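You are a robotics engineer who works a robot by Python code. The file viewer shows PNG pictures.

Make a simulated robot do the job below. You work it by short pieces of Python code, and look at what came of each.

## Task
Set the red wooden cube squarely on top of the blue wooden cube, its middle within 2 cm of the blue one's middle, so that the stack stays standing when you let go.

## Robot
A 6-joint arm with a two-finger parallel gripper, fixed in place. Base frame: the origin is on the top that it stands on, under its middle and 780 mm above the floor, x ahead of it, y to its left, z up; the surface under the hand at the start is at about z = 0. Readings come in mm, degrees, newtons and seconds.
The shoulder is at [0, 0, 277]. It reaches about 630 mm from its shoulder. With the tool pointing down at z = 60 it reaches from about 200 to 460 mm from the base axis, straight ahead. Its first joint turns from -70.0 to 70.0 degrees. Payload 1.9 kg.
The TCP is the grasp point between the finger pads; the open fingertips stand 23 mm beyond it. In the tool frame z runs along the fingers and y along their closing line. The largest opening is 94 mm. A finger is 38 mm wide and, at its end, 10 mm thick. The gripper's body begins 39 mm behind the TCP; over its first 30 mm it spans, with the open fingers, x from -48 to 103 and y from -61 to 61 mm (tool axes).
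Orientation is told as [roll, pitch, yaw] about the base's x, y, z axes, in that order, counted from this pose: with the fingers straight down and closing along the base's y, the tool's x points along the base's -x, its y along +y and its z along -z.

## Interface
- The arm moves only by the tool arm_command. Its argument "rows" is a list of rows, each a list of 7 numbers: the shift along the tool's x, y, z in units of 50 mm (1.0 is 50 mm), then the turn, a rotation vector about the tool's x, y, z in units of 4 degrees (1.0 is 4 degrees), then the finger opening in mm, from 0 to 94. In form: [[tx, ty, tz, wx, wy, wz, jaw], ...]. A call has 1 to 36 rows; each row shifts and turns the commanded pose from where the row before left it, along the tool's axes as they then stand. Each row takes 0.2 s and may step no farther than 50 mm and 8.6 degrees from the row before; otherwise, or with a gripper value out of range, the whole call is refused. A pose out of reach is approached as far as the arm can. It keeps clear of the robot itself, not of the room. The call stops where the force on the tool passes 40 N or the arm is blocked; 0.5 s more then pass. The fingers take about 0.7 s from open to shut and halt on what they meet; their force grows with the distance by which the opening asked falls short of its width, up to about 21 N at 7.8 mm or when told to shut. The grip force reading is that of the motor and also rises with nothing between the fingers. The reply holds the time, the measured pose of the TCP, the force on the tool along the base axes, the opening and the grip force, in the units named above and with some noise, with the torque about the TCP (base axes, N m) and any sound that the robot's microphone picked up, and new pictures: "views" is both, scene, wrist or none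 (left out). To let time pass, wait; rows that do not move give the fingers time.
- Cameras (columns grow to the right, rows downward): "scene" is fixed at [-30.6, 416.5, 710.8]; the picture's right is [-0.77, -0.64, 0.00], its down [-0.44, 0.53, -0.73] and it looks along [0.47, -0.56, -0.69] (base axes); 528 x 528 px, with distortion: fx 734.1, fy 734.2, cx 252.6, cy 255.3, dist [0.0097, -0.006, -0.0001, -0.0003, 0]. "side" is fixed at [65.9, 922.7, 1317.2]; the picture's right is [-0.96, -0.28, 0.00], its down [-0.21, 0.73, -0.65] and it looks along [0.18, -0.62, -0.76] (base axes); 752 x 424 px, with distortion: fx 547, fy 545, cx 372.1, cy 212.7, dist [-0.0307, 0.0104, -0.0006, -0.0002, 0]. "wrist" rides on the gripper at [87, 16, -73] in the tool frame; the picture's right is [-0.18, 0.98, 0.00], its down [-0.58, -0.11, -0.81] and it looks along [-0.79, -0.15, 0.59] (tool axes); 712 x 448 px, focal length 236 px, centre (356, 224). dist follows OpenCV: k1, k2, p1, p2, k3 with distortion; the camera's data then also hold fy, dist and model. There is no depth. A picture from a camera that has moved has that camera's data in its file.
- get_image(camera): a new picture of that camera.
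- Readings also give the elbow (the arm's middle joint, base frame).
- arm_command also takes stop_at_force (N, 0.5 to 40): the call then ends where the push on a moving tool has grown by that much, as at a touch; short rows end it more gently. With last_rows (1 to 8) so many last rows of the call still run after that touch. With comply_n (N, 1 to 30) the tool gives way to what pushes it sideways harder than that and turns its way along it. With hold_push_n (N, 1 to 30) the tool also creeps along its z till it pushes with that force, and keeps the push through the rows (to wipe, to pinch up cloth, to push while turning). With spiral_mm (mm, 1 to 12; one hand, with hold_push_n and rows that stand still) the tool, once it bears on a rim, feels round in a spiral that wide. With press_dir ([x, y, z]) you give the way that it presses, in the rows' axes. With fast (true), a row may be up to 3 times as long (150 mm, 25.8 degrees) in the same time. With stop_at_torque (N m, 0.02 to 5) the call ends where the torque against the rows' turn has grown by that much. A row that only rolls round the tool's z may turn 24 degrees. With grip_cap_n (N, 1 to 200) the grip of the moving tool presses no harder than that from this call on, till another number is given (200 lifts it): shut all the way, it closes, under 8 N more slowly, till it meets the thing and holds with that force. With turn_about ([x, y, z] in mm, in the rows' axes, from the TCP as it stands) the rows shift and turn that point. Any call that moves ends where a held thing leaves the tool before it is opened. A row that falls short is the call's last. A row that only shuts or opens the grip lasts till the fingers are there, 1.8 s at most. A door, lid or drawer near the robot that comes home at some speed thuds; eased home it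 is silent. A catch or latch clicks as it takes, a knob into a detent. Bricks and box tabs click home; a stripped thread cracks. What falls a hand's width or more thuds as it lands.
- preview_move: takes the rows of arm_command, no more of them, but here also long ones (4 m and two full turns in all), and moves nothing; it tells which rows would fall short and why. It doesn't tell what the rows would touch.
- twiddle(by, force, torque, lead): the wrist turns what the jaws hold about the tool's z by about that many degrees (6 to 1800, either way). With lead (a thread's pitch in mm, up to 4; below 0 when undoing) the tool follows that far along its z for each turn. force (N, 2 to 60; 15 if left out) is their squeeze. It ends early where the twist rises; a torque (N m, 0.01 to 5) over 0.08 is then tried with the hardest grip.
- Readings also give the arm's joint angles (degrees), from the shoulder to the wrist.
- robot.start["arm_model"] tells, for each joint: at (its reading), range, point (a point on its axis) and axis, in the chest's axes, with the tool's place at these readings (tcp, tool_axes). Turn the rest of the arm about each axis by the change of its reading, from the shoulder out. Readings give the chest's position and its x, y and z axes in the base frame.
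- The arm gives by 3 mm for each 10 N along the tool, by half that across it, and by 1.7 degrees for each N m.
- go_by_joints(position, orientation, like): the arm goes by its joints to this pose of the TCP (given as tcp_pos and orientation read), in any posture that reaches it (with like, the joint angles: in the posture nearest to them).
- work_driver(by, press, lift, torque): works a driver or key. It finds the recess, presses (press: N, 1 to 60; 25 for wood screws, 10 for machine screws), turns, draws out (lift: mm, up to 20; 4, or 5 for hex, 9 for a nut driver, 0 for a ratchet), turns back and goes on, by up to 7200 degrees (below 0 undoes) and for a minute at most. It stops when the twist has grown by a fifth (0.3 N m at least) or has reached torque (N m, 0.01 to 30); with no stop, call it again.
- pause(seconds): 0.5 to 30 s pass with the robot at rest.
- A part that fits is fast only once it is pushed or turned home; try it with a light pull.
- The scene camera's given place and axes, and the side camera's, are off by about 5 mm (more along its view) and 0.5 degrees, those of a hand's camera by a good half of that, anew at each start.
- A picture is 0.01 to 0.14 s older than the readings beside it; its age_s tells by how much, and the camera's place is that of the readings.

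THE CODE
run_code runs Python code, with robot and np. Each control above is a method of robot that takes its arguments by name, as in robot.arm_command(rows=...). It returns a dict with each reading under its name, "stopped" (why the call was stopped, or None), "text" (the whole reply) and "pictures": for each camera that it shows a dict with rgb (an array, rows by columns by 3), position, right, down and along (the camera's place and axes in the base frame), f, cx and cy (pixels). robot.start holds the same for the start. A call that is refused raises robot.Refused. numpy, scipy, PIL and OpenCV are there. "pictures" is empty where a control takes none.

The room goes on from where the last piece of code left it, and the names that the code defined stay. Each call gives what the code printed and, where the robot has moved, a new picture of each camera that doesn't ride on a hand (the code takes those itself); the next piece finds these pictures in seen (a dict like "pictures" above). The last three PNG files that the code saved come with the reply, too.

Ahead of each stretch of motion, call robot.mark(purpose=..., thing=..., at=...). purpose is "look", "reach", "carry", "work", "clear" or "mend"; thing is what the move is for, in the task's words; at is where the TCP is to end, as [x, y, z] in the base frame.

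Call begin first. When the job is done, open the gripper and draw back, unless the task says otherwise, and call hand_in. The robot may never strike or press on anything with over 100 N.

Request:
begin()

```text
The code runs in /workdir/runs/start0.
t: 0.0
tcp_pos: [356.3, 46.9, 266.0]
orientation: [0.1, 0.0, -0.2]
force: [-0.3, -0.4, 0.3]
wrist_torque: [0.0, -0.01, 0.01]
grip_width: 93.9
grip_force: 0.0
joint angles: [-7.5, 32.8, 0.0, 77.5, -23.6, 82.5, -16.2]
elbow: [159.8, 21.5, 480.7]
chest position: [-0.4, -0.8, 276.6]
chest axes: [[1.0, -0.0004, 0.0], [0.0004, 1.0, 0.0], [0.0, 0.0, 1.0]]
at 0 s; pictures: scene, side
```

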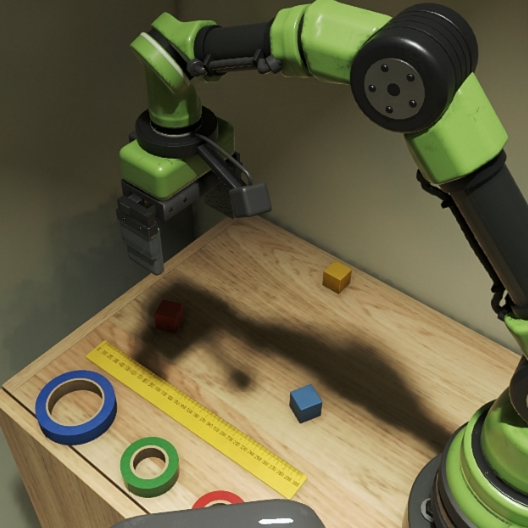

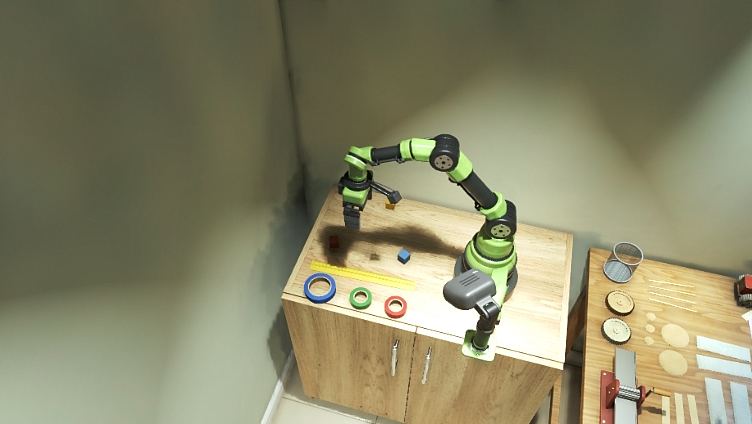

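```python
import cv2
from PIL import Image
print(robot.start.keys())
print(robot.start['arm_model'])
P={}
for c in ['scene','side','wrist']:
    r=robot.get_image(camera=c)
    P[c]=r['pictures'][c]
    print(c,{k:v for k,v in P[c].items() if k!='rgb'})
Image.fromarray(P['wrist']['rgb']).resize((1424,896),Image.LANCZOS).save('w.png')
def crop(p,cx,cy,r=30,s=12,g=1.0):
    a=p['rgb'][cy-r:cy+r,cx-r:cx+r].astype(float)/255
    a=(a**g*255).astype(np.uint8)
    return cv2.resize(a,None,fx=s,fy=s,interpolation=cv2.INTER_CUBIC)
Image.fromarray(np.hstack([crop(P['scene'],169,316,g=0.5),crop(P['scene'],306,403)])).save('a.png')
Image.fromarray(np.hstack([crop(P['side'],334,242,20,18,g=0.5),crop(P['side'],404,256,20,18)])).save('b.png')
```

```text
dict_keys(['stopped', 'text', 't', 'tcp_pos', 'orientation', 'force', 'wrist_torque', 'grip_width', 'grip_force', 'joint angles', 'elbow', 'chest position', 'chest axes', 'pictures', 'arm_model'])
{'at': [-7.49, 32.82, 0.0, 77.47, -23.64, 82.55, -16.2], 'range': [[-68.0, 68.0], [-84.0, 118.0], [0.0, 0.0], [2.0, 147.0], [-164.0, 164.0], [-164.0, 164.0], [-172.0, 172.0]], 'point': [[0.0, 0.0, -107.0], [0.0, 0.0, 0.0], [41.5, 5.5, 65.0], [158.7, 20.9, 203.3], [227.3, 29.9, 203.7], [355.3, 46.7, 155.9], [355.3, 46.8, 95.9]], 'axis': [[0.0, 0.0, -1.0], [-0.1304, 0.9915, 0.0], [0.0, 0.0, 0.0], [-0.1304, 0.9915, 0.0], [0.9299, 0.1223, -0.3469], [0.2423, 0.832, -0.4991], [0.0005, 0.0011, -1.0]], 'slides': [False, False, False, False, False, False, False], 'tcp': [355.4, 46.9, -11.1], 'tool_axes': [[-1.0, 0.0006, -0.0005], [0.0006, 1.0, 0.0011], [0.0005, 0.0011, -1.0]]}
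scene {'position': array([-30.6, 416.5, 710.8]), 'right': array([-0.7656, -0.6433,  0.    ]), 'down': array([-0.4412,  0.5251, -0.7277]), 'along': array([ 0.4681, -0.5571, -0.6859]), 'f': 734.1, 'cx': 252.6, 'cy': 255.3, 'fy': 734.2, 'dist': array([ 0.0097, -0.006 , -0.0001, -0.0003,  0.    ]), 'model': 'radial', 'age_s': 0.053}
side {'position': array([  65.9,  922.7, 1317.2]), 'right': array([-0.9614, -0.275 ,  0.    ]), 'down': array([-0.2094,  0.7319, -0.6485]), 'along': array([ 0.1784, -0.6235, -0.7612]), 'f': 547.0, 'cx': 372.1, 'cy': 212.7, 'fy': 545.0, 'dist': array([-0.0307,  0.0104, -0.0006, -0.0002,  0.    ]), 'model': 'radial', 'age_s': 0.04}
wrist {'position': array([267.8,  62.3, 339.8]), 'right': array([0.1857, 0.9826, 0.0021]), 'down': array([ 0.5807, -0.1114,  0.8065]), 'along': array([ 0.7927, -0.1486, -0.5913]), 'f': 235.7, 'cx': 356.0, 'cy': 224.0, 'age_s': 0.025}
at 0 s; pictures: w.png, a.png, b.png
```

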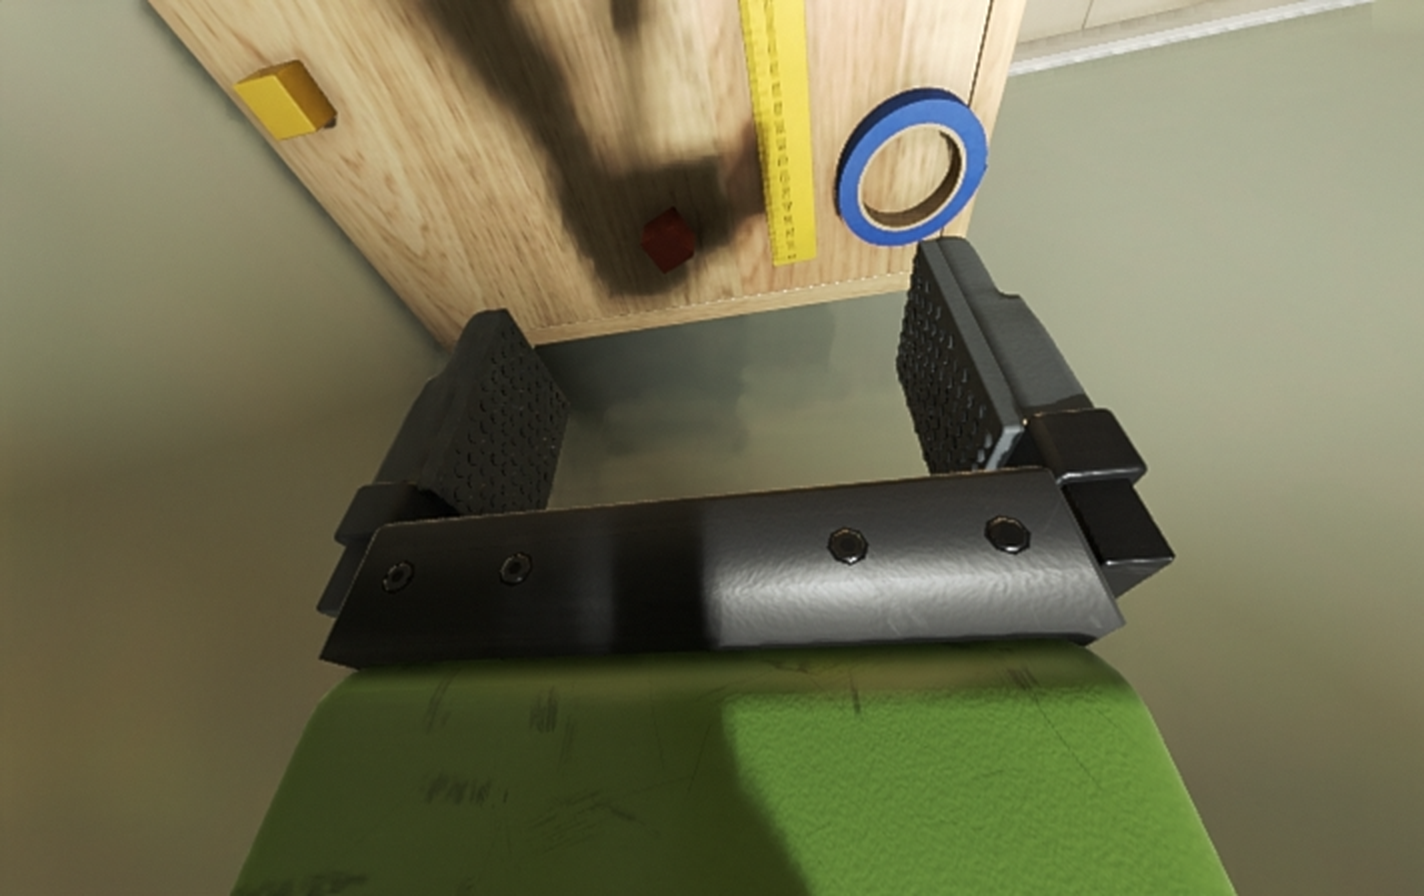

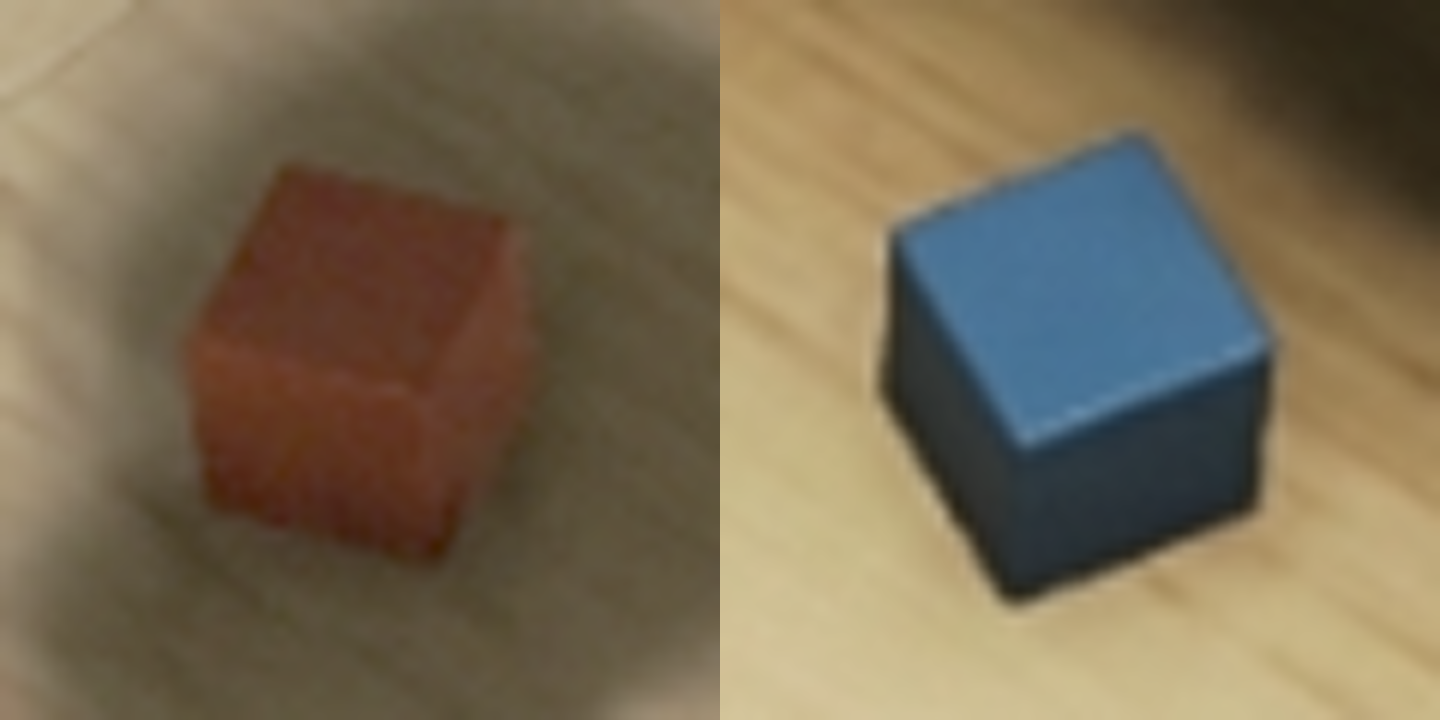

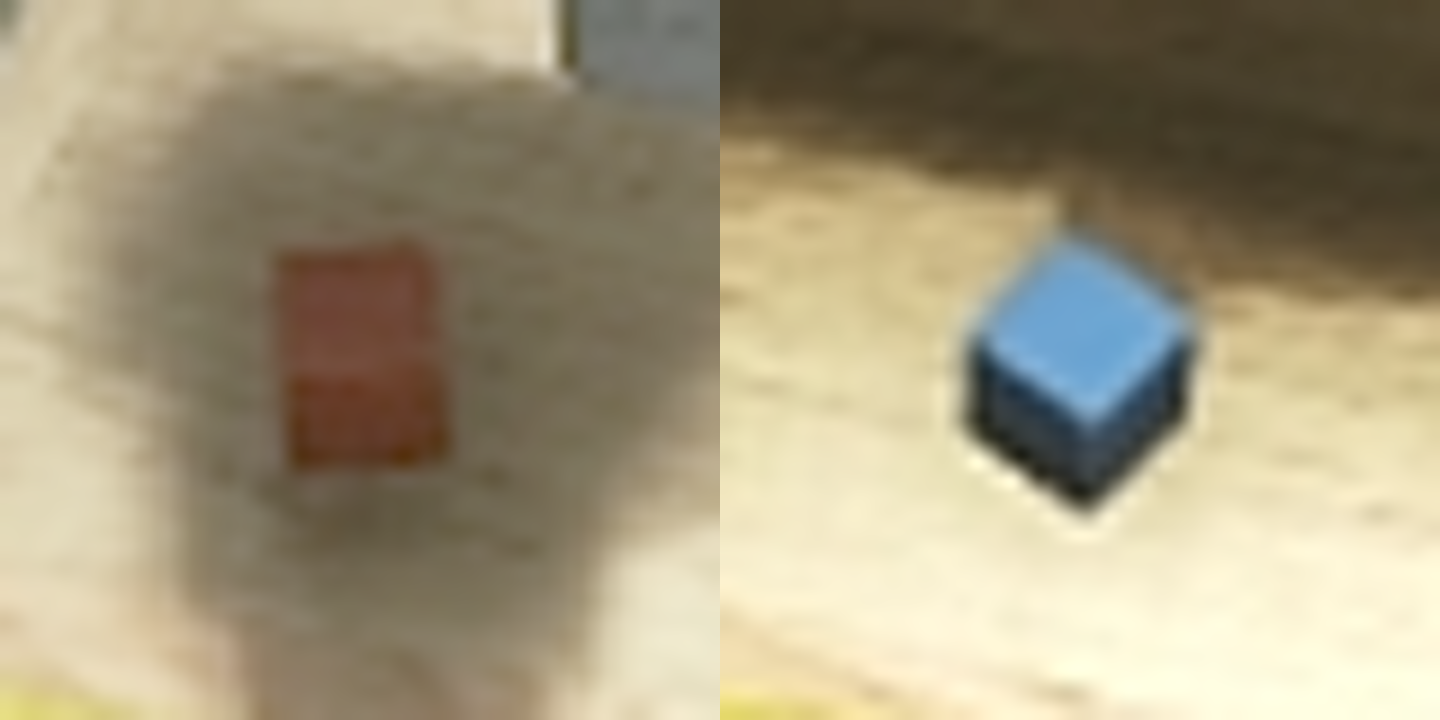

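```python
from scipy.optimize import least_squares
from scipy.spatial.transform import Rotation as Rot
def proj(p,X):
    X=np.atleast_2d(X)-p['position']
    z=X@p['along']; x=X@p['right']/z; y=X@p['down']/z
    if 'dist' in p:
        k1,k2,p1,p2,k3=p['dist']; r2=x*x+y*y
        k=1+k1*r2+k2*r2**2+k3*r2**3
        x,y=x*k+2*p1*x*y+p2*(r2+2*x*x), y*k+p1*(r2+2*y*y)+2*p2*x*y
    return np.c_[p['cx']+p['f']*x,p['cy']+p.get('fy',p['f'])*y]
def ray(p,u,v):
    K=np.array([[p['f'],0,p['cx']],[0,p.get('fy',p['f']),p['cy']],[0,0,1]])
    x,y=cv2.undistortPoints(np.array([[[u,v]]],float),K,np.array(p.get('dist',np.zeros(5)),float))[0,0]
    return p['right']*x+p['down']*y+p['along']
def onz(p,u,v,z):
    d=ray(p,u,v); return p['position']+d*(z-p['position'][2])/d[2]
def corners(x,y,yaw,s,z0=0):
    c,sn=np.cos(np.radians(yaw)),np.sin(np.radians(yaw))
    return np.array([[x+(a*c-b*sn)*s/2,y+(a*sn+b*c)*s/2,z0+h*s] for h in(1,0) for a,b in[(1,1),(-1,1),(-1,-1),(1,-1)]])
def unc(pts,cx,cy,r,s,off=0):
    pts=np.array(pts,float); pts[:,0]-=off
    return (pts+.5)/s-.5+[cx-r,cy-r]
red_s=unc([(283,163),(520,218),(427,395),(185,340),(208,508),(440,567),(540,375)],169,316,30,12)
blue_s=unc([(892,230),(1138,127),(1277,343),(1022,450),(880,395),(1012,610),(1257,512)],306,403,30,12,720)
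red_d=unc([(272,255),(432,243),(443,360),(283,372),(292,473),(450,460)],334,242,20,18)
blue_d=unc([(1070,228),(1198,322),(1092,428),(968,338),(965,428),(1085,520),(1188,415)],404,256,20,18,720)
def fit(p,pts,z0=0,s=None):
    c=onz(p,*pts.mean(0),z0+14); best=None
    for y0 in range(-45,45,15):
        def f(q):
            uv=proj(p,corners(q[0],q[1],q[2],s or q[3],z0))
            d=pts[:,None]-uv[None]; i=np.linalg.norm(d,axis=2).argmin(1)
            return d[np.arange(len(pts)),i].ravel()
        r=least_squares(f,[c[0],c[1],y0,28])
        if best is None or r.cost<best.cost-1e-6: best=r
    return best.x.round(1),round(np.sqrt(2*best.cost/len(pts)),2)
print(fit(P['scene'],red_s),fit(P['side'],red_d))
print(fit(P['scene'],blue_s),fit(P['side'],blue_d))
Image.fromarray(np.hstack([crop(P['wrist'],334,120,24,15,g=0.5),crop(P['wrist'],142,50,30,12)])).save('a.png')
Image.fromarray(np.hstack([crop(P['scene'],337,276,30,12),crop(P['side'],390,203,20,18)])).save('b.png')
```

```text
(array([454.9,   4.5, -67.1,  26.8]), np.float64(0.39)) (array([451.3,  -5. , -67.8,  26.2]), np.float64(0.18))
(array([241.1,  -0. , -24.8,  26.9]), np.float64(0.26)) (array([236.5,  -7.9, -25.3,  26.7]), np.float64(0.25))
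at 0 s; pictures: a.png, b.png
```

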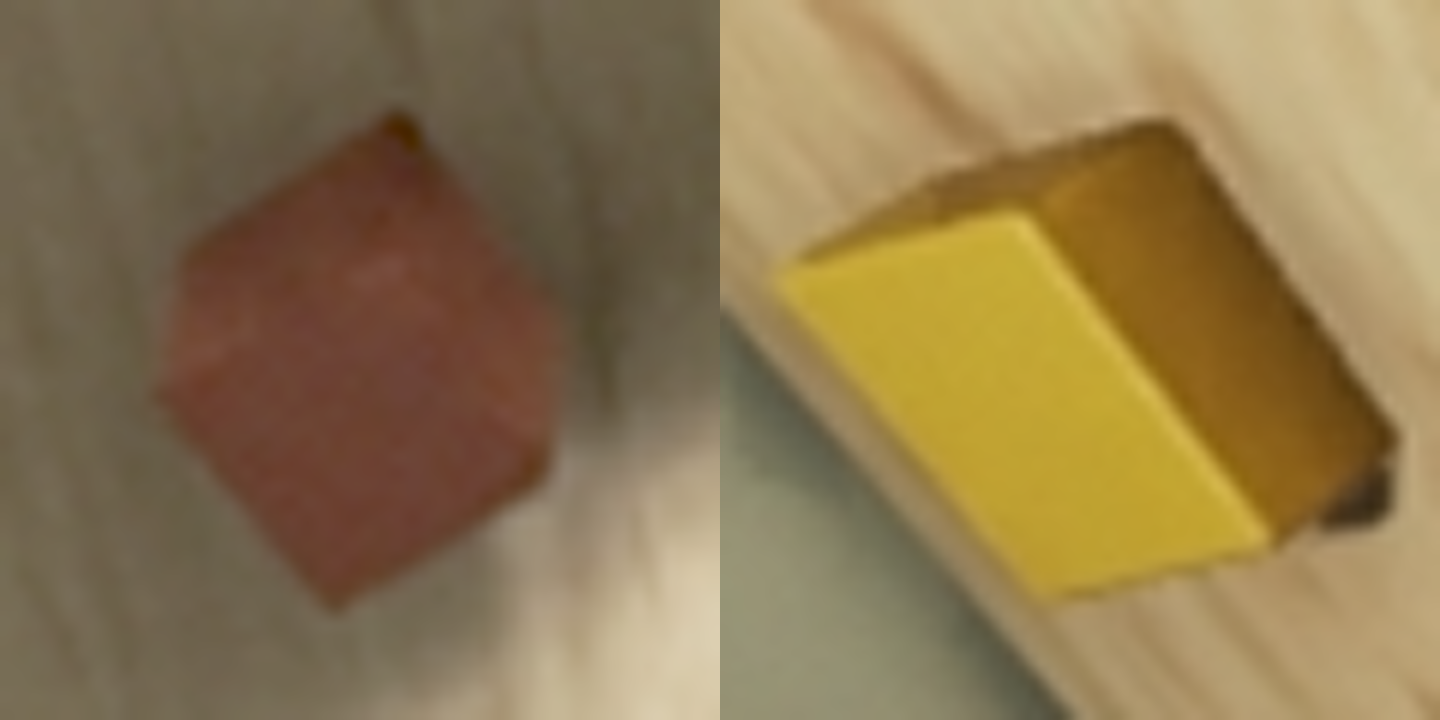

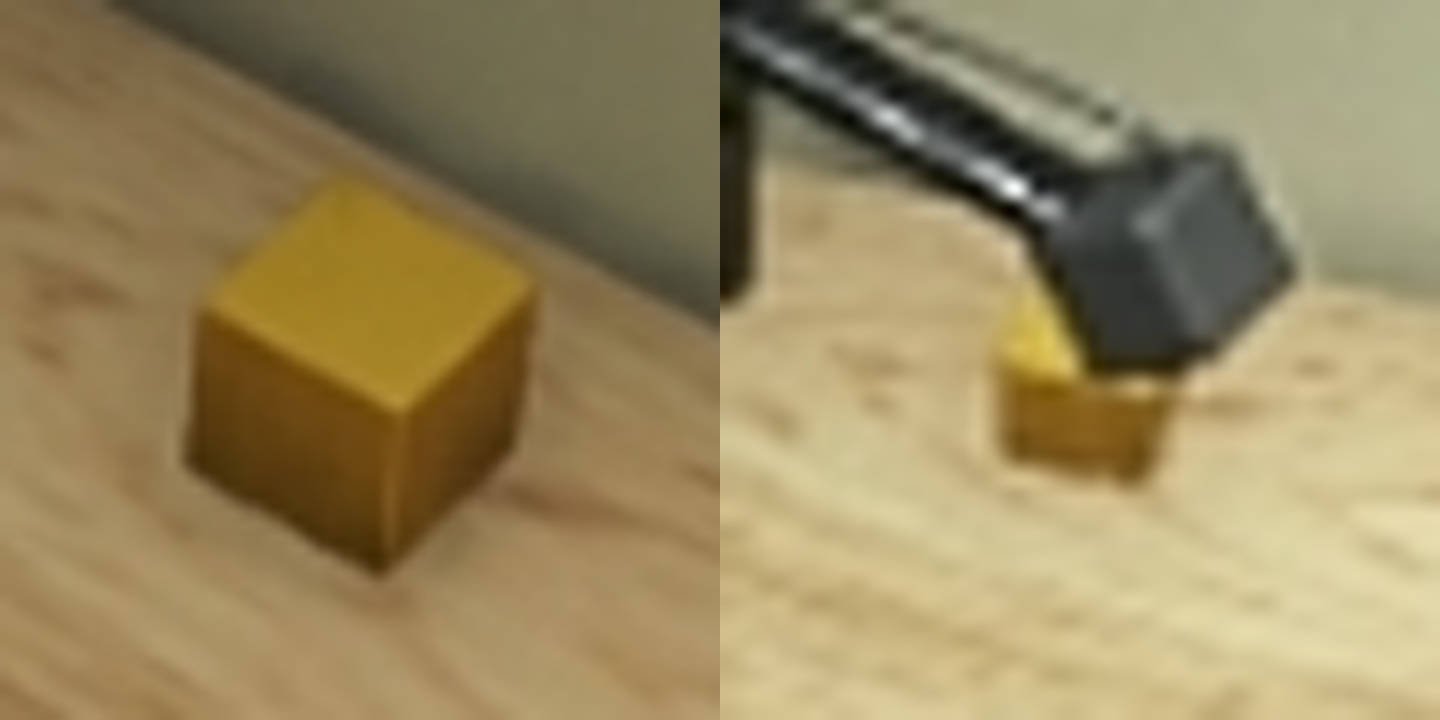

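```python
red_w=unc([(402,103),(182,255),(155,395),(333,617),(550,480),(565,325)],334,120,24,15)
yel_w=unc([(772,277),(1025,205),(1275,548),(1040,607),(1168,117),(1402,437)],142,50,30,12,720)
yel_s=unc([(340,170),(540,280),(400,413),(200,300),(183,468),(382,580),(517,447)],337,276,30,12)
print(fit(P['wrist'],red_w),fit(P['wrist'],yel_w),fit(P['scene'],yel_s))
R0=np.diag([-1.,1,-1])
def Rof(o): return Rot.from_euler('xyz',o,degrees=True).as_matrix()@R0
def rows_for(p0,Ra,way):
    rows=[];p=np.array(p0,float);R=Ra
    for (q,o,j) in way:
        Rn=Rof(o); q=np.array(q,float)
        rows.append([*(R.T@(q-p)/50),*(Rot.from_matrix(R.T@Rn).as_rotvec(degrees=True)/4),j]); p=q;R=Rn
    return [[float(v) for v in r] for r in rows]
cur=robot.start
way=[([453,0,90],[0,0,23],60),([453,0,27],[0,0,23],60),([453,0,80],[0,0,23],27),([240,-3,80],[0,0,-25],27),([240,-3,54],[0,0,-25],27),([240,-3,160],[0,0,-25],60)]
print(robot.preview_move(rows=rows_for(cur['tcp_pos'],Rof(cur['orientation']),way))['text'])
# table edges
for uv in [(243,213),(2,387)]: print(onz(P['scene'],*uv,0))
```

```text
(array([446.2,  -3.6, -67.9,  26.9]), np.float64(0.3)) (array([ 321.7, -198.7,  -90. ,   26.9]), np.float64(0.41)) (array([ 332. , -190.3,  -89.8,   26.9]), np.float64(0.15))
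every row is in reach
[ 525.17747595 -222.51407288    0.        ]
[535.4278034  204.20771002   0.        ]
at 0 s; pictures: scene, side
```

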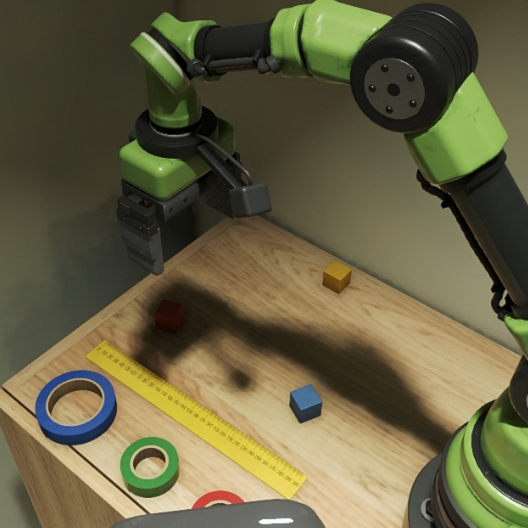

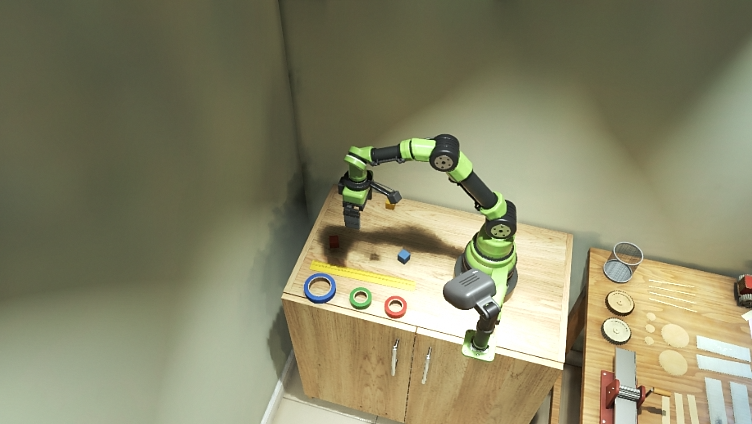

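```python
cmd_p=np.array(cur['tcp_pos'],float); cmd_o=np.array(cur['orientation'],float)
def ease(n):
    t=np.arange(1,n+1)/n
    return (1-np.cos(np.pi*t))/2
def go(way,**kw):
    global cmd_p,cmd_o,cur
    rows=rows_for(cmd_p,Rof(cmd_o),way)
    cur=robot.arm_command(rows=rows,**kw)
    cmd_p=np.array(way[-1][0],float); cmd_o=np.array(way[-1][1],float)
    print(cur['text']); return cur
def bez(ctrl,s):
    c=[np.array(x,float) for x in ctrl]
    while len(c)>1: c=[a*(1-s)+b*s for a,b in zip(c,c[1:])]
    return c[0]
tgt=np.array([449,-2,78.]); o=np.array([0,0,22.5])
way=[(bez([cmd_p,[440,2,170],tgt],s),cmd_o*(1-s)+o*s,64) for s in ease(10)]
print(robot.preview_move(rows=rows_for(cmd_p,Rof(cmd_o),way))['text'])
robot.mark(purpose='reach',thing='red wooden cube',at=[449,-2,28])
r=go(way,views='wrist')
W1=r['pictures']['wrist']
Image.fromarray(W1['rgb']).resize((1424,896),Image.LANCZOS).save('w.png')
u,v=proj(W1,[449,-2,14])[0].round().astype(int); print(u,v)
Image.fromarray(crop(W1,u,v,50,9,g=0.5)).save('a.png')
```

```text
every row is in reach
t: 2.5
tcp_pos: [449.4, -2.8, 79.8]
orientation: [-0.2, 0.2, 22.6]
force: [-0.7, -0.6, -0.3]
wrist_torque: [0.03, 0.0, 0.0]
grip_width: 64.0
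grip_force: 0.0
joint angles: [0.3, 76.7, 0.0, 39.1, -21.6, 75.8, -44.0]
elbow: [257.0, -1.2, 312.3]
joints allow a turn about the tool's z of: [210.0, -120.0]
chest position: [-0.4, -0.8, 276.6]
chest axes: [[1.0, 0.0, 0.0], [0.0, 1.0, 0.0], [0.0, 0.0, 1.0]]
358 135
at 2 s; pictures: scene, side, w.png, a.png
```

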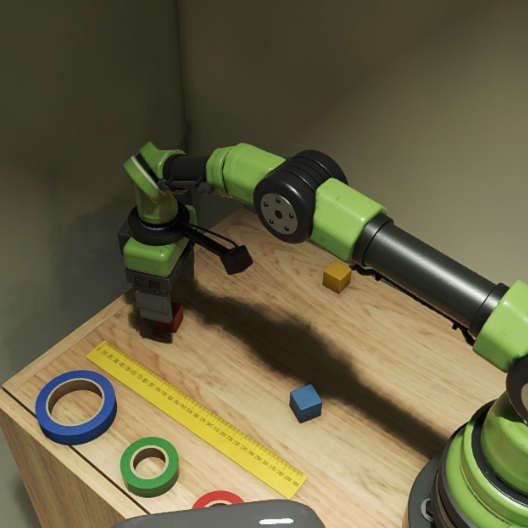

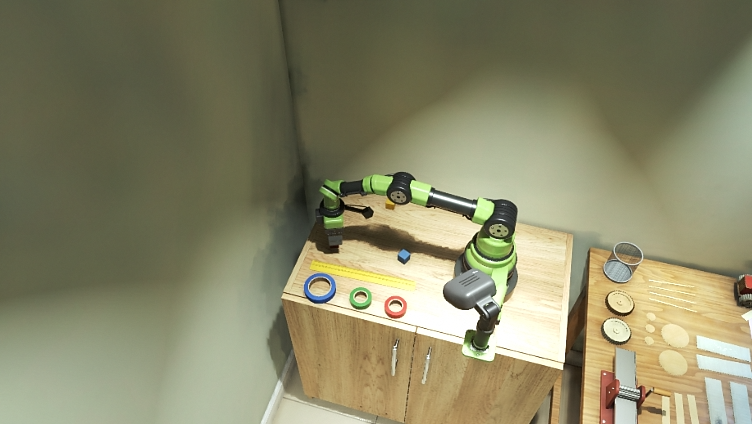

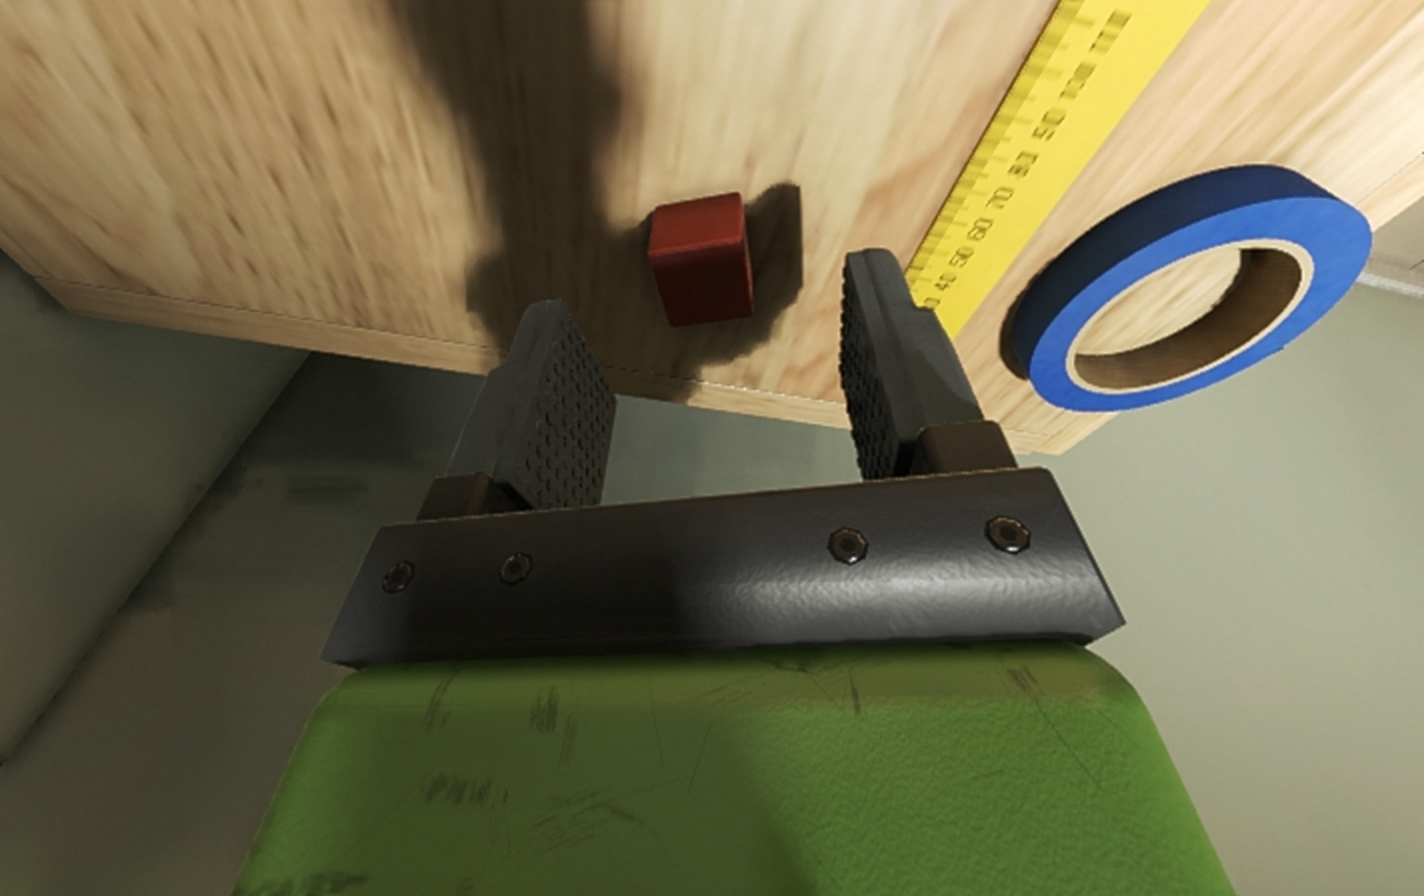

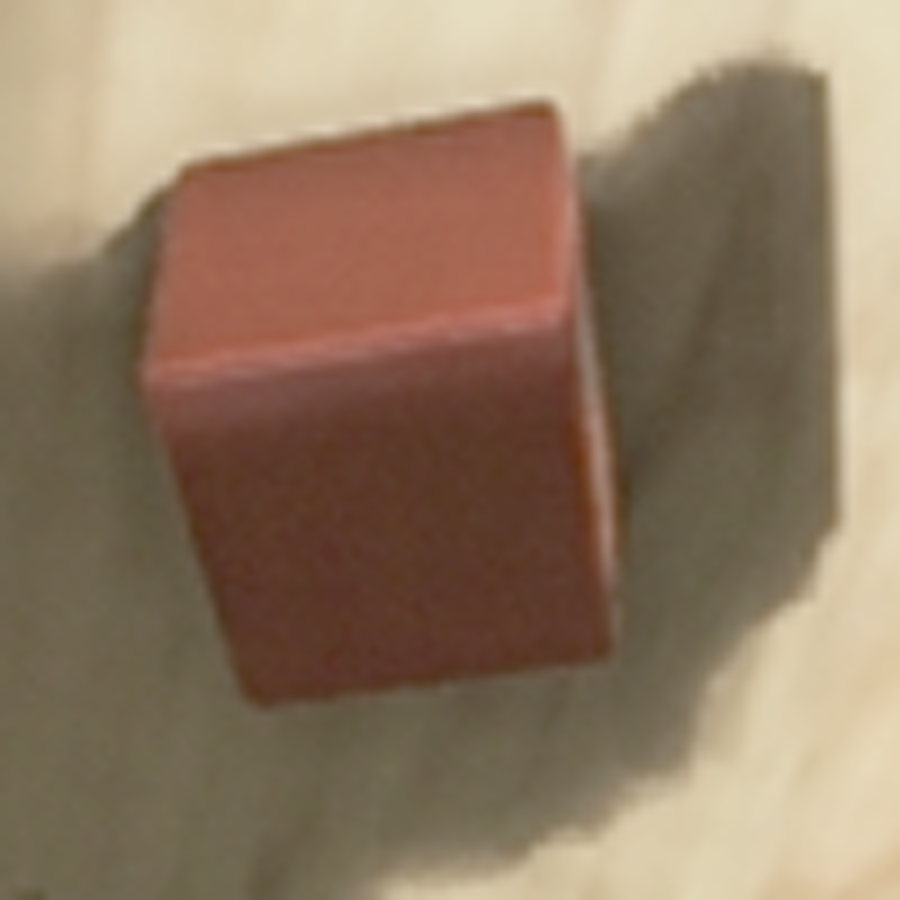

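```python
red_w1=unc([(180,165),(556,96),(570,312),(140,375),(250,712),(614,660)],358,135,50,9)
for z0 in(-4,0,4): print(z0,fit(W1,red_w1,z0),fit(P['wrist'],red_w,z0),fit(P['scene'],red_s,z0))
# finger tips as a check on the wrist camera
R=Rof(cur['orientation']); t=np.array(cur['tcp_pos'])
for a in(19,-19):
    for b in(-32,32): print(a,b,(proj(W1,t+R@[a,b,23])*2).round(0))
print(R.T@(W1['position']-t))
img=cv2.resize(W1['rgb'][100:280,220:500],None,fx=5,fy=5,interpolation=cv2.INTER_CUBIC)
img=((img/255)**.6*255).astype(np.uint8)
for b in(-32,32):
    uv=(proj(W1,[t+R@[a,b,c] for a,c in[(19,-20),(19,23),(-19,23),(-19,-20)]])-[220,100])*5
    cv2.polylines(img,[uv.round().astype(np.int32)],False,(0,255,0),1)
Image.fromarray(img).save('a.png')
```

```text
-4 (array([449.4,  -6.1, -68.1,  27.9]), np.float64(0.36)) (array([448.3,  -4.3, -67.9,  27.2]), np.float64(0.3)) (array([457.7,   2.1, -67.1,  27. ]), np.float64(0.39))
0 (array([447.1,  -6.5, -68.1,  27.2]), np.float64(0.36)) (array([446.2,  -3.6, -67.9,  26.9]), np.float64(0.3)) (array([454.9,   4.5, -67.1,  26.8]), np.float64(0.39))
4 (array([444.9,  -6.9, -68.1,  26.5]), np.float64(0.36)) (array([444.1,  -2.8, -67.9,  26.6]), np.float64(0.3)) (array([452.2,   6.8, -67.1,  26.7]), np.float64(0.39))
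19 -32 [[574. 323.]]
19 32 [[833. 282.]]
-19 -32 [[624. 418.]]
-19 32 [[831. 393.]]
[ 88.32893142  16.36981573 -72.64970067]
at 2 s; pictures: a.png
```

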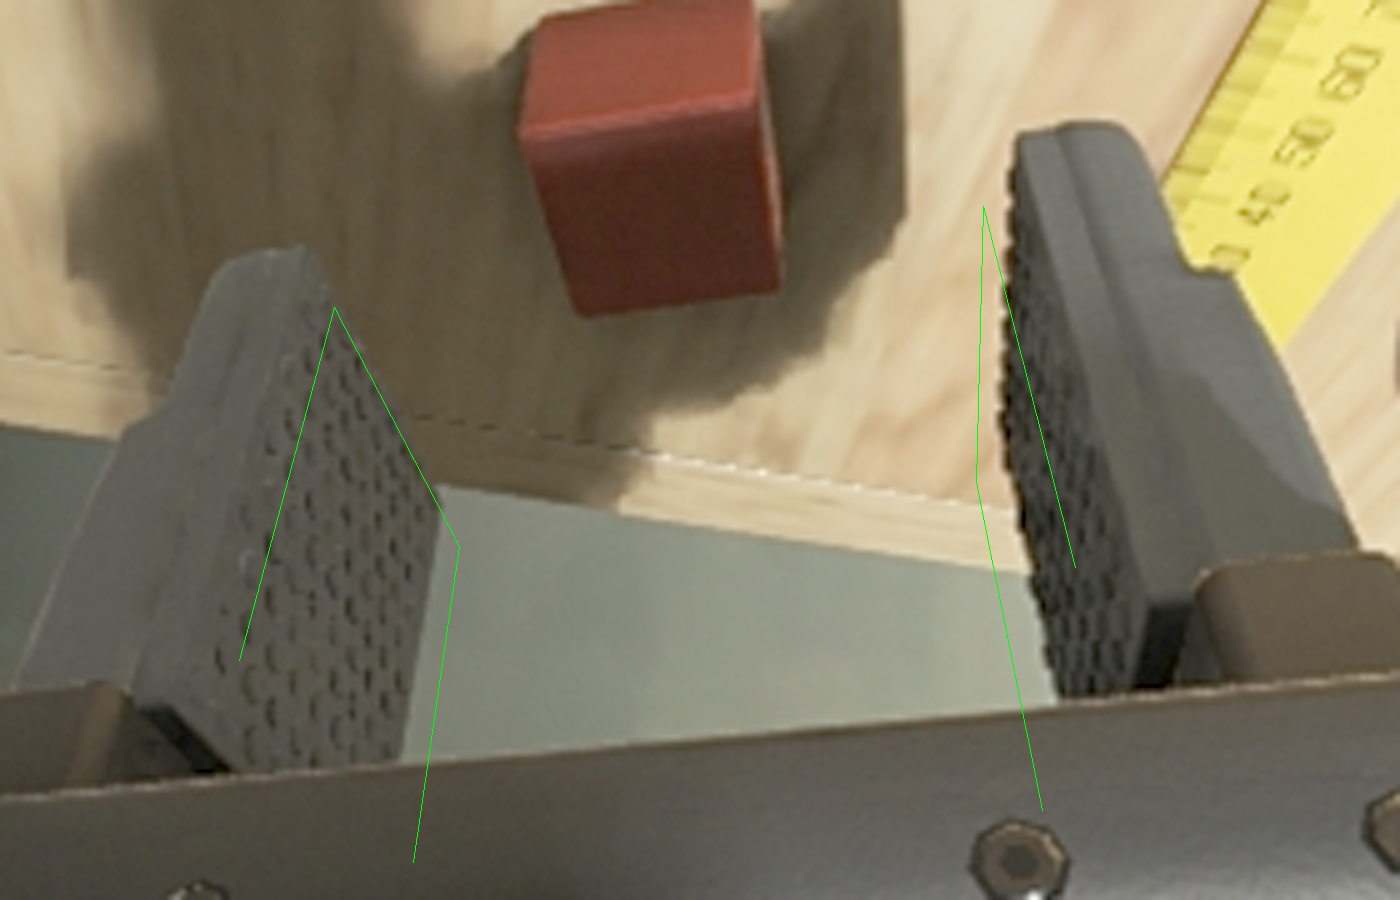

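```python
def tipfit(p,t,R,l,r,w):
    f=lambda q: np.r_[proj(p,t+R@[q[0],q[1]-w/2,q[2]])[0]-l,proj(p,t+R@[q[0],q[1]+w/2,q[2]])[0]-r]
    s=least_squares(f,[0,0,23]); return s.x.round(1),s.fun.round(1)
c=lambda a: np.array(a)/5+[220,100]
for w in (64,66,68):
    print(w,tipfit(W1,t,R,c((303,243)),c((1015,133)),w),tipfit(W1,t,R,c((443,492)),c((1000,420)),w))
t0=np.array(robot.start['tcp_pos']);Rs=Rof(robot.start['orientation'])
for w in (94,96,98):
    print(w,tipfit(P['wrist'],t0,Rs,np.array((504,308))/2,np.array((918,241))/2,w),tipfit(P['wrist'],t0,Rs,np.array((570,402))/2,np.array((896,362))/2,w))
```

```text
64 (array([28.5,  1.9, 19.5]), array([ 0.1,  0.8, -0.1, -0.7])) (array([-7.6,  2.1, 21.5]), array([ 0. ,  0.1, -0. , -0.1]))
66 (array([26.7,  1.4, 22.4]), array([ 0.1,  0.8, -0.1, -0.7])) (array([-10.6,   1.7,  24.4]), array([ 0. ,  0.1, -0. , -0.1]))
68 (array([24.8,  1. , 25.3]), array([ 0.1,  0.8, -0.1, -0.7])) (array([-13.6,   1.3,  27.4]), array([ 0. ,  0.1, -0. , -0.1]))
94 (array([27.9,  0.7, 19.3]), array([ 0.1,  0.3, -0. , -0.3])) (array([-8.1,  1. , 20.8]), array([ 0.1,  0.6, -0.1, -0.5]))
96 (array([26.6,  0.4, 21.3]), array([ 0.1,  0.3, -0. , -0.3])) (array([-10.2,   0.7,  22.8]), array([ 0.1,  0.6, -0.1, -0.5]))
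98 (array([25.3,  0.1, 23.2]), array([ 0.1,  0.3, -0. , -0.3])) (array([-12.3,   0.4,  24.8]), array([ 0.1,  0.6, -0.1, -0.5]))
at 2 s; pictures: none, as the robot has not moved
```

```python
S1=robot.get_image(camera='scene')['pictures']['scene']
def ov(p,t,R,w,r=40,s=9):
    u,v=proj(p,t+R@[0,10,10])[0].round().astype(int)
    img=crop(p,u,v,r,s,g=0.5)
    for b in(-w/2,w/2,w/2+10):
        uv=(proj(p,[t+R@[a,b,c] for a,c in[(19,0),(19,23),(-19,23),(-19,0)]])-[u-r,v-r]+.5)*s
        cv2.polylines(img,[uv.round().astype(np.int32)],False,(0,255,0),1)
    print(u,v)
    return img
Image.fromarray(np.hstack([ov(P['scene'],t0,Rs,94),ov(S1,t,R,64)])).save('a.png')
D1=robot.get_image(camera='side')['pictures']['side']
Image.fromarray(np.hstack([ov(P['side'],t0,Rs,94,24,15),ov(D1,t,R,64,24,15)])).save('b.png')
```

```text
184 225
170 289
356 210
333 233
at 2 s; pictures: a.png, b.png
```

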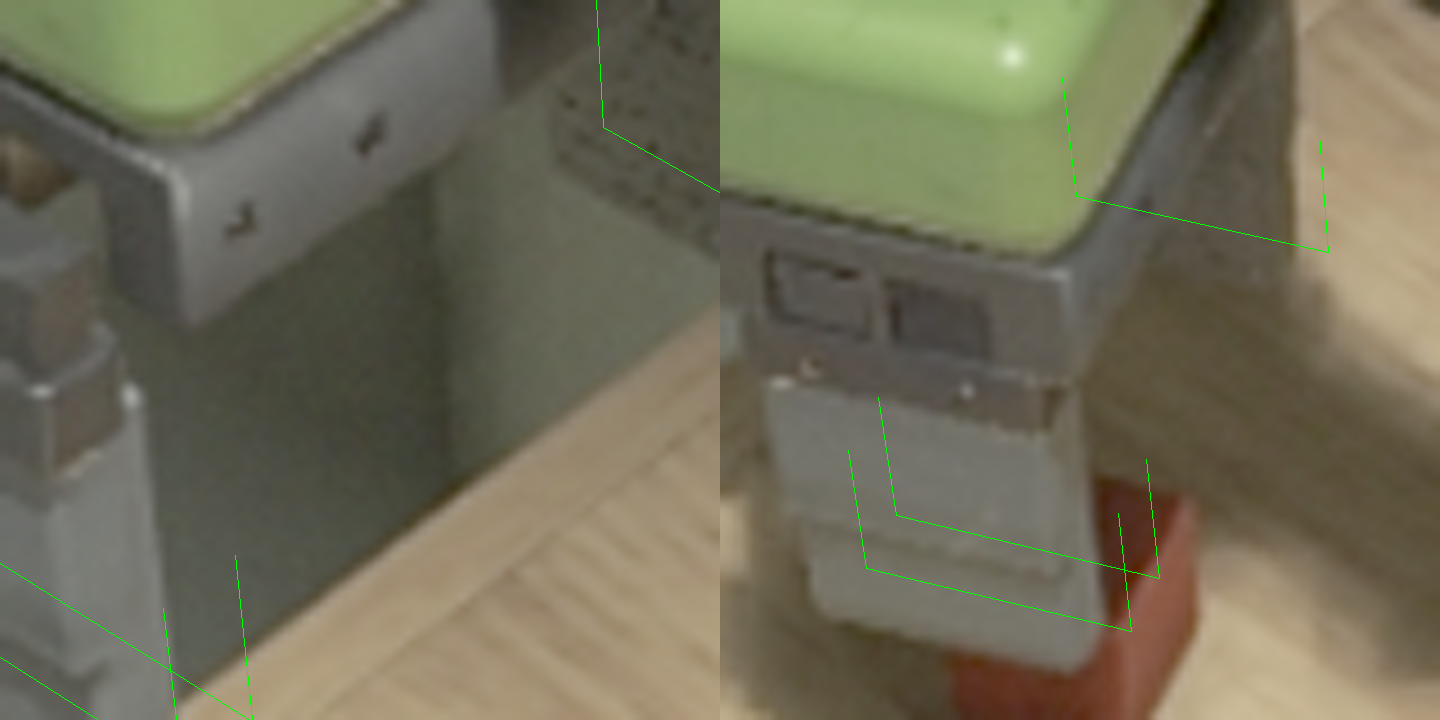

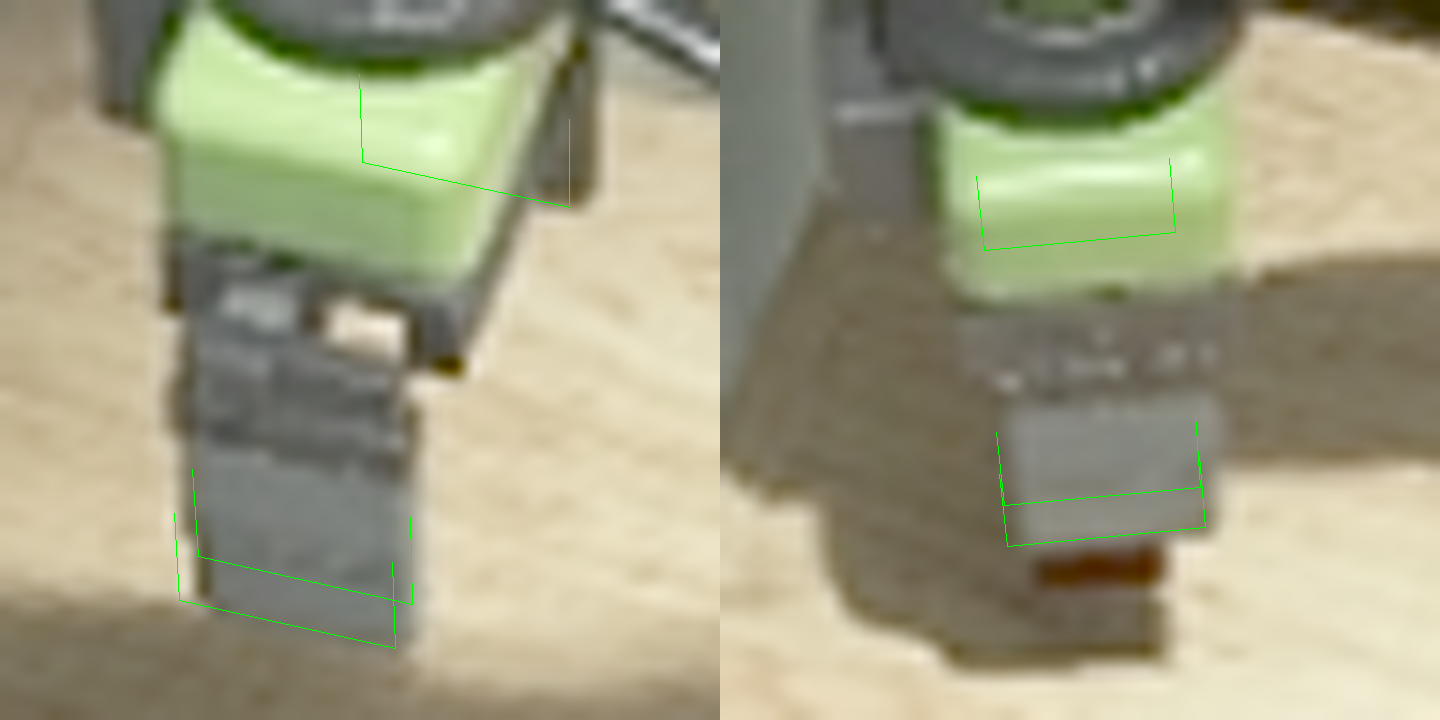

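```python
r=robot.get_image(camera='wrist'); print(r.get('tcp_pos'),r.get('orientation'))
tgt=np.array([455,-5,28.5]); o=np.array([0,0,22.2])
way=[(bez([cmd_p,[455,-5,55],tgt],s),cmd_o*(1-s)+o*s,64) for s in ease(5)]
pv=robot.preview_move(rows=rows_for(cmd_p,Rof(cmd_o),way))['text']; print(pv)
assert 'every row' in pv
robot.mark(purpose='reach',thing='red wooden cube',at=tgt.tolist())
r=go(way,views='wrist'); W2=r['pictures']['wrist']
if r['stopped'] is None and np.linalg.norm(np.array(r['tcp_pos'])-tgt)<4 and np.linalg.norm(r['force'])<4:
    r=go([(tgt,o,0)],views='wrist')
W3=r['pictures']['wrist']; G=r
Image.fromarray(np.vstack([W2['rgb'],W3['rgb']])).save('w.png')
```

```text
None None
every row is in reach
t: 4.1
tcp_pos: [454.7, -4.5, 28.7]
orientation: [-0.2, 0.2, 22.4]
force: [0.2, 0.1, 0.1]
wrist_torque: [-0.01, 0.02, 0.0]
grip_width: 64.0
grip_force: 0.1
joint angles: [0.5, 91.7, 0.0, 18.9, -23.8, 82.2, -46.5]
elbow: [257.7, -2.2, 239.7]
joints allow a turn about the tool's z of: [220.0, -120.0]
chest position: [-0.4, -0.8, 276.6]
chest axes: [[1.0, 0.0, 0.0], [0.0, 1.0, 0.0], [0.0, 0.0, 1.0]]
t: 4.6
tcp_pos: [454.8, -4.4, 28.8]
orientation: [-0.2, 0.1, 22.7]
force: [-0.5, 0.1, 0.0]
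mean force: [0.18, -0.02, -0.55]
wrist_torque: [-0.01, -0.01, 0.01]
grip_width: 27.4
grip_force: 20.5
joint angles: [0.5, 91.8, 0.0, 18.7, -23.9, 82.4, -46.6]
elbow: [257.2, -3.2, 246.2]
joints allow a turn about the tool's z of: [220.0, -120.0]
chest position: [-0.4, -0.8, 276.6]
chest axes: [[1.0, 0.0, 0.0], [0.0, 1.0, 0.0], [0.0, 0.0, 1.0]]
at 5 s; pictures: scene, side, w.png
```

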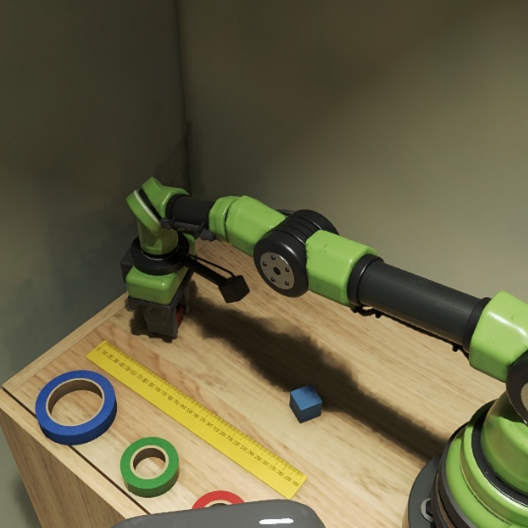

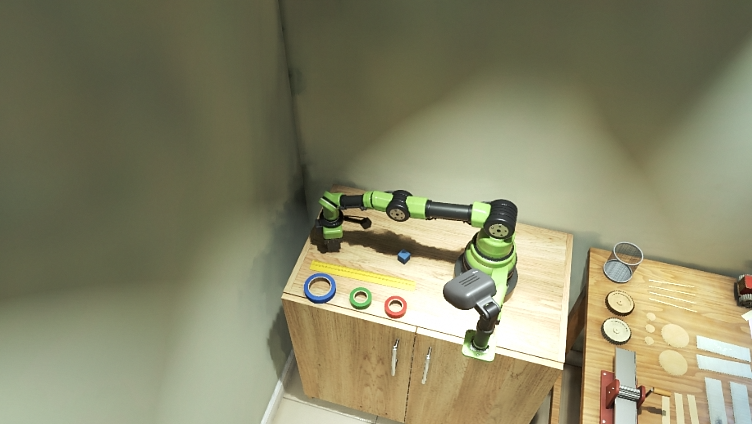

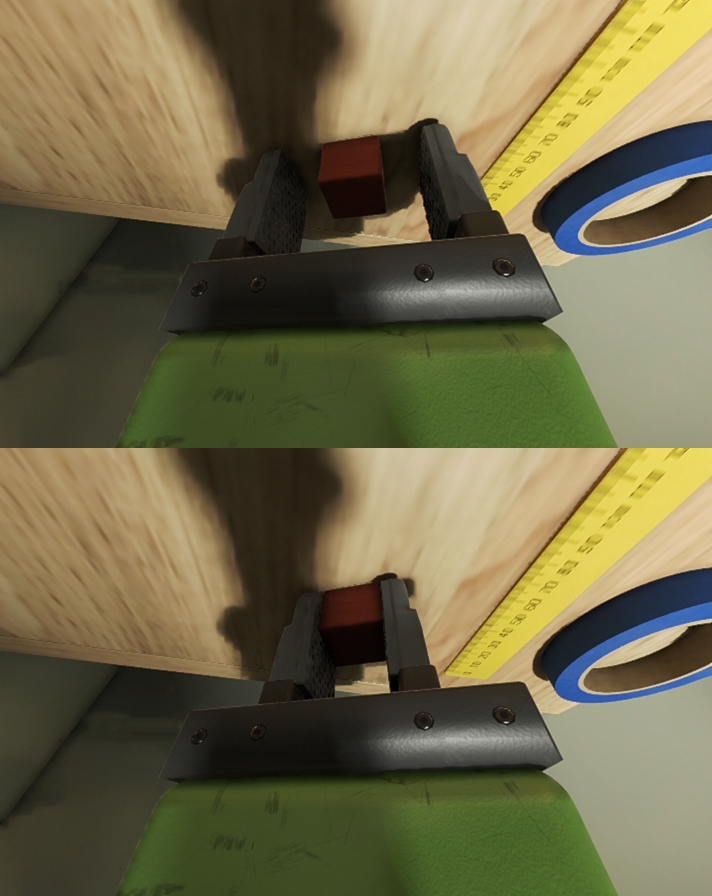

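```python
tgt=np.array([241,-8.7,76.]); o=np.array([0,0,-24.8])
sm=lambda s:(lambda x:x*x*(3-2*x))(np.clip((s-0.04)/0.94,0,1))
way=[(bez([cmd_p,[452,-5,125],[243,-8.7,135],tgt],s),cmd_o+(o-cmd_o)*np.clip((s-0.04)/0.94,0,1),0) for s in ease(13)]
rows=np.array(rows_for(cmd_p,Rof(cmd_o),way)); print(np.linalg.norm(rows[:,:3],axis=1).max()*50,abs(rows[:,5]).max()*4)
pv=robot.preview_move(rows=rows.tolist())['text']; print(pv)
assert 'every row' in pv
robot.mark(purpose='carry',thing='red wooden cube',at=[241,-8.7,56])
r=go(way)
W4=robot.get_image(camera='wrist')['pictures']['wrist']; S4=robot.get_image(camera='scene')['pictures']['scene']; D4=robot.get_image(camera='side')['pictures']['side']
Image.fromarray(crop(W4,352,160,70,7,g=0.55)).save('w.png')
Image.fromarray(np.hstack([crop(S4,306,385,45,8,g=0.55),crop(D4,404,248,24,15,g=.55)])).save('a.png')
```

```text
38.41958741346799 6.026834012766147
every row is in reach
t: 7.7
tcp_pos: [239.2, -9.1, 77.5]
orientation: [0.2, -0.1, -24.4]
force: [0.1, 0.4, 0.4]
wrist_torque: [0.01, -0.01, -0.01]
grip_width: 27.4
grip_force: 21.3
joint angles: [2.0, 44.7, 0.0, 130.8, -0.2, 5.0, 20.1]
elbow: [197.7, -10.3, 444.1]
joints allow a turn about the tool's z of: [160.0, -200.0]
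chest position: [-0.4, -0.8, 276.6]
chest axes: [[1.0, 0.0, 0.0], [0.0, 1.0, 0.0], [0.0, 0.0, 1.0]]
at 8 s; pictures: scene, side, w.png, a.png
```

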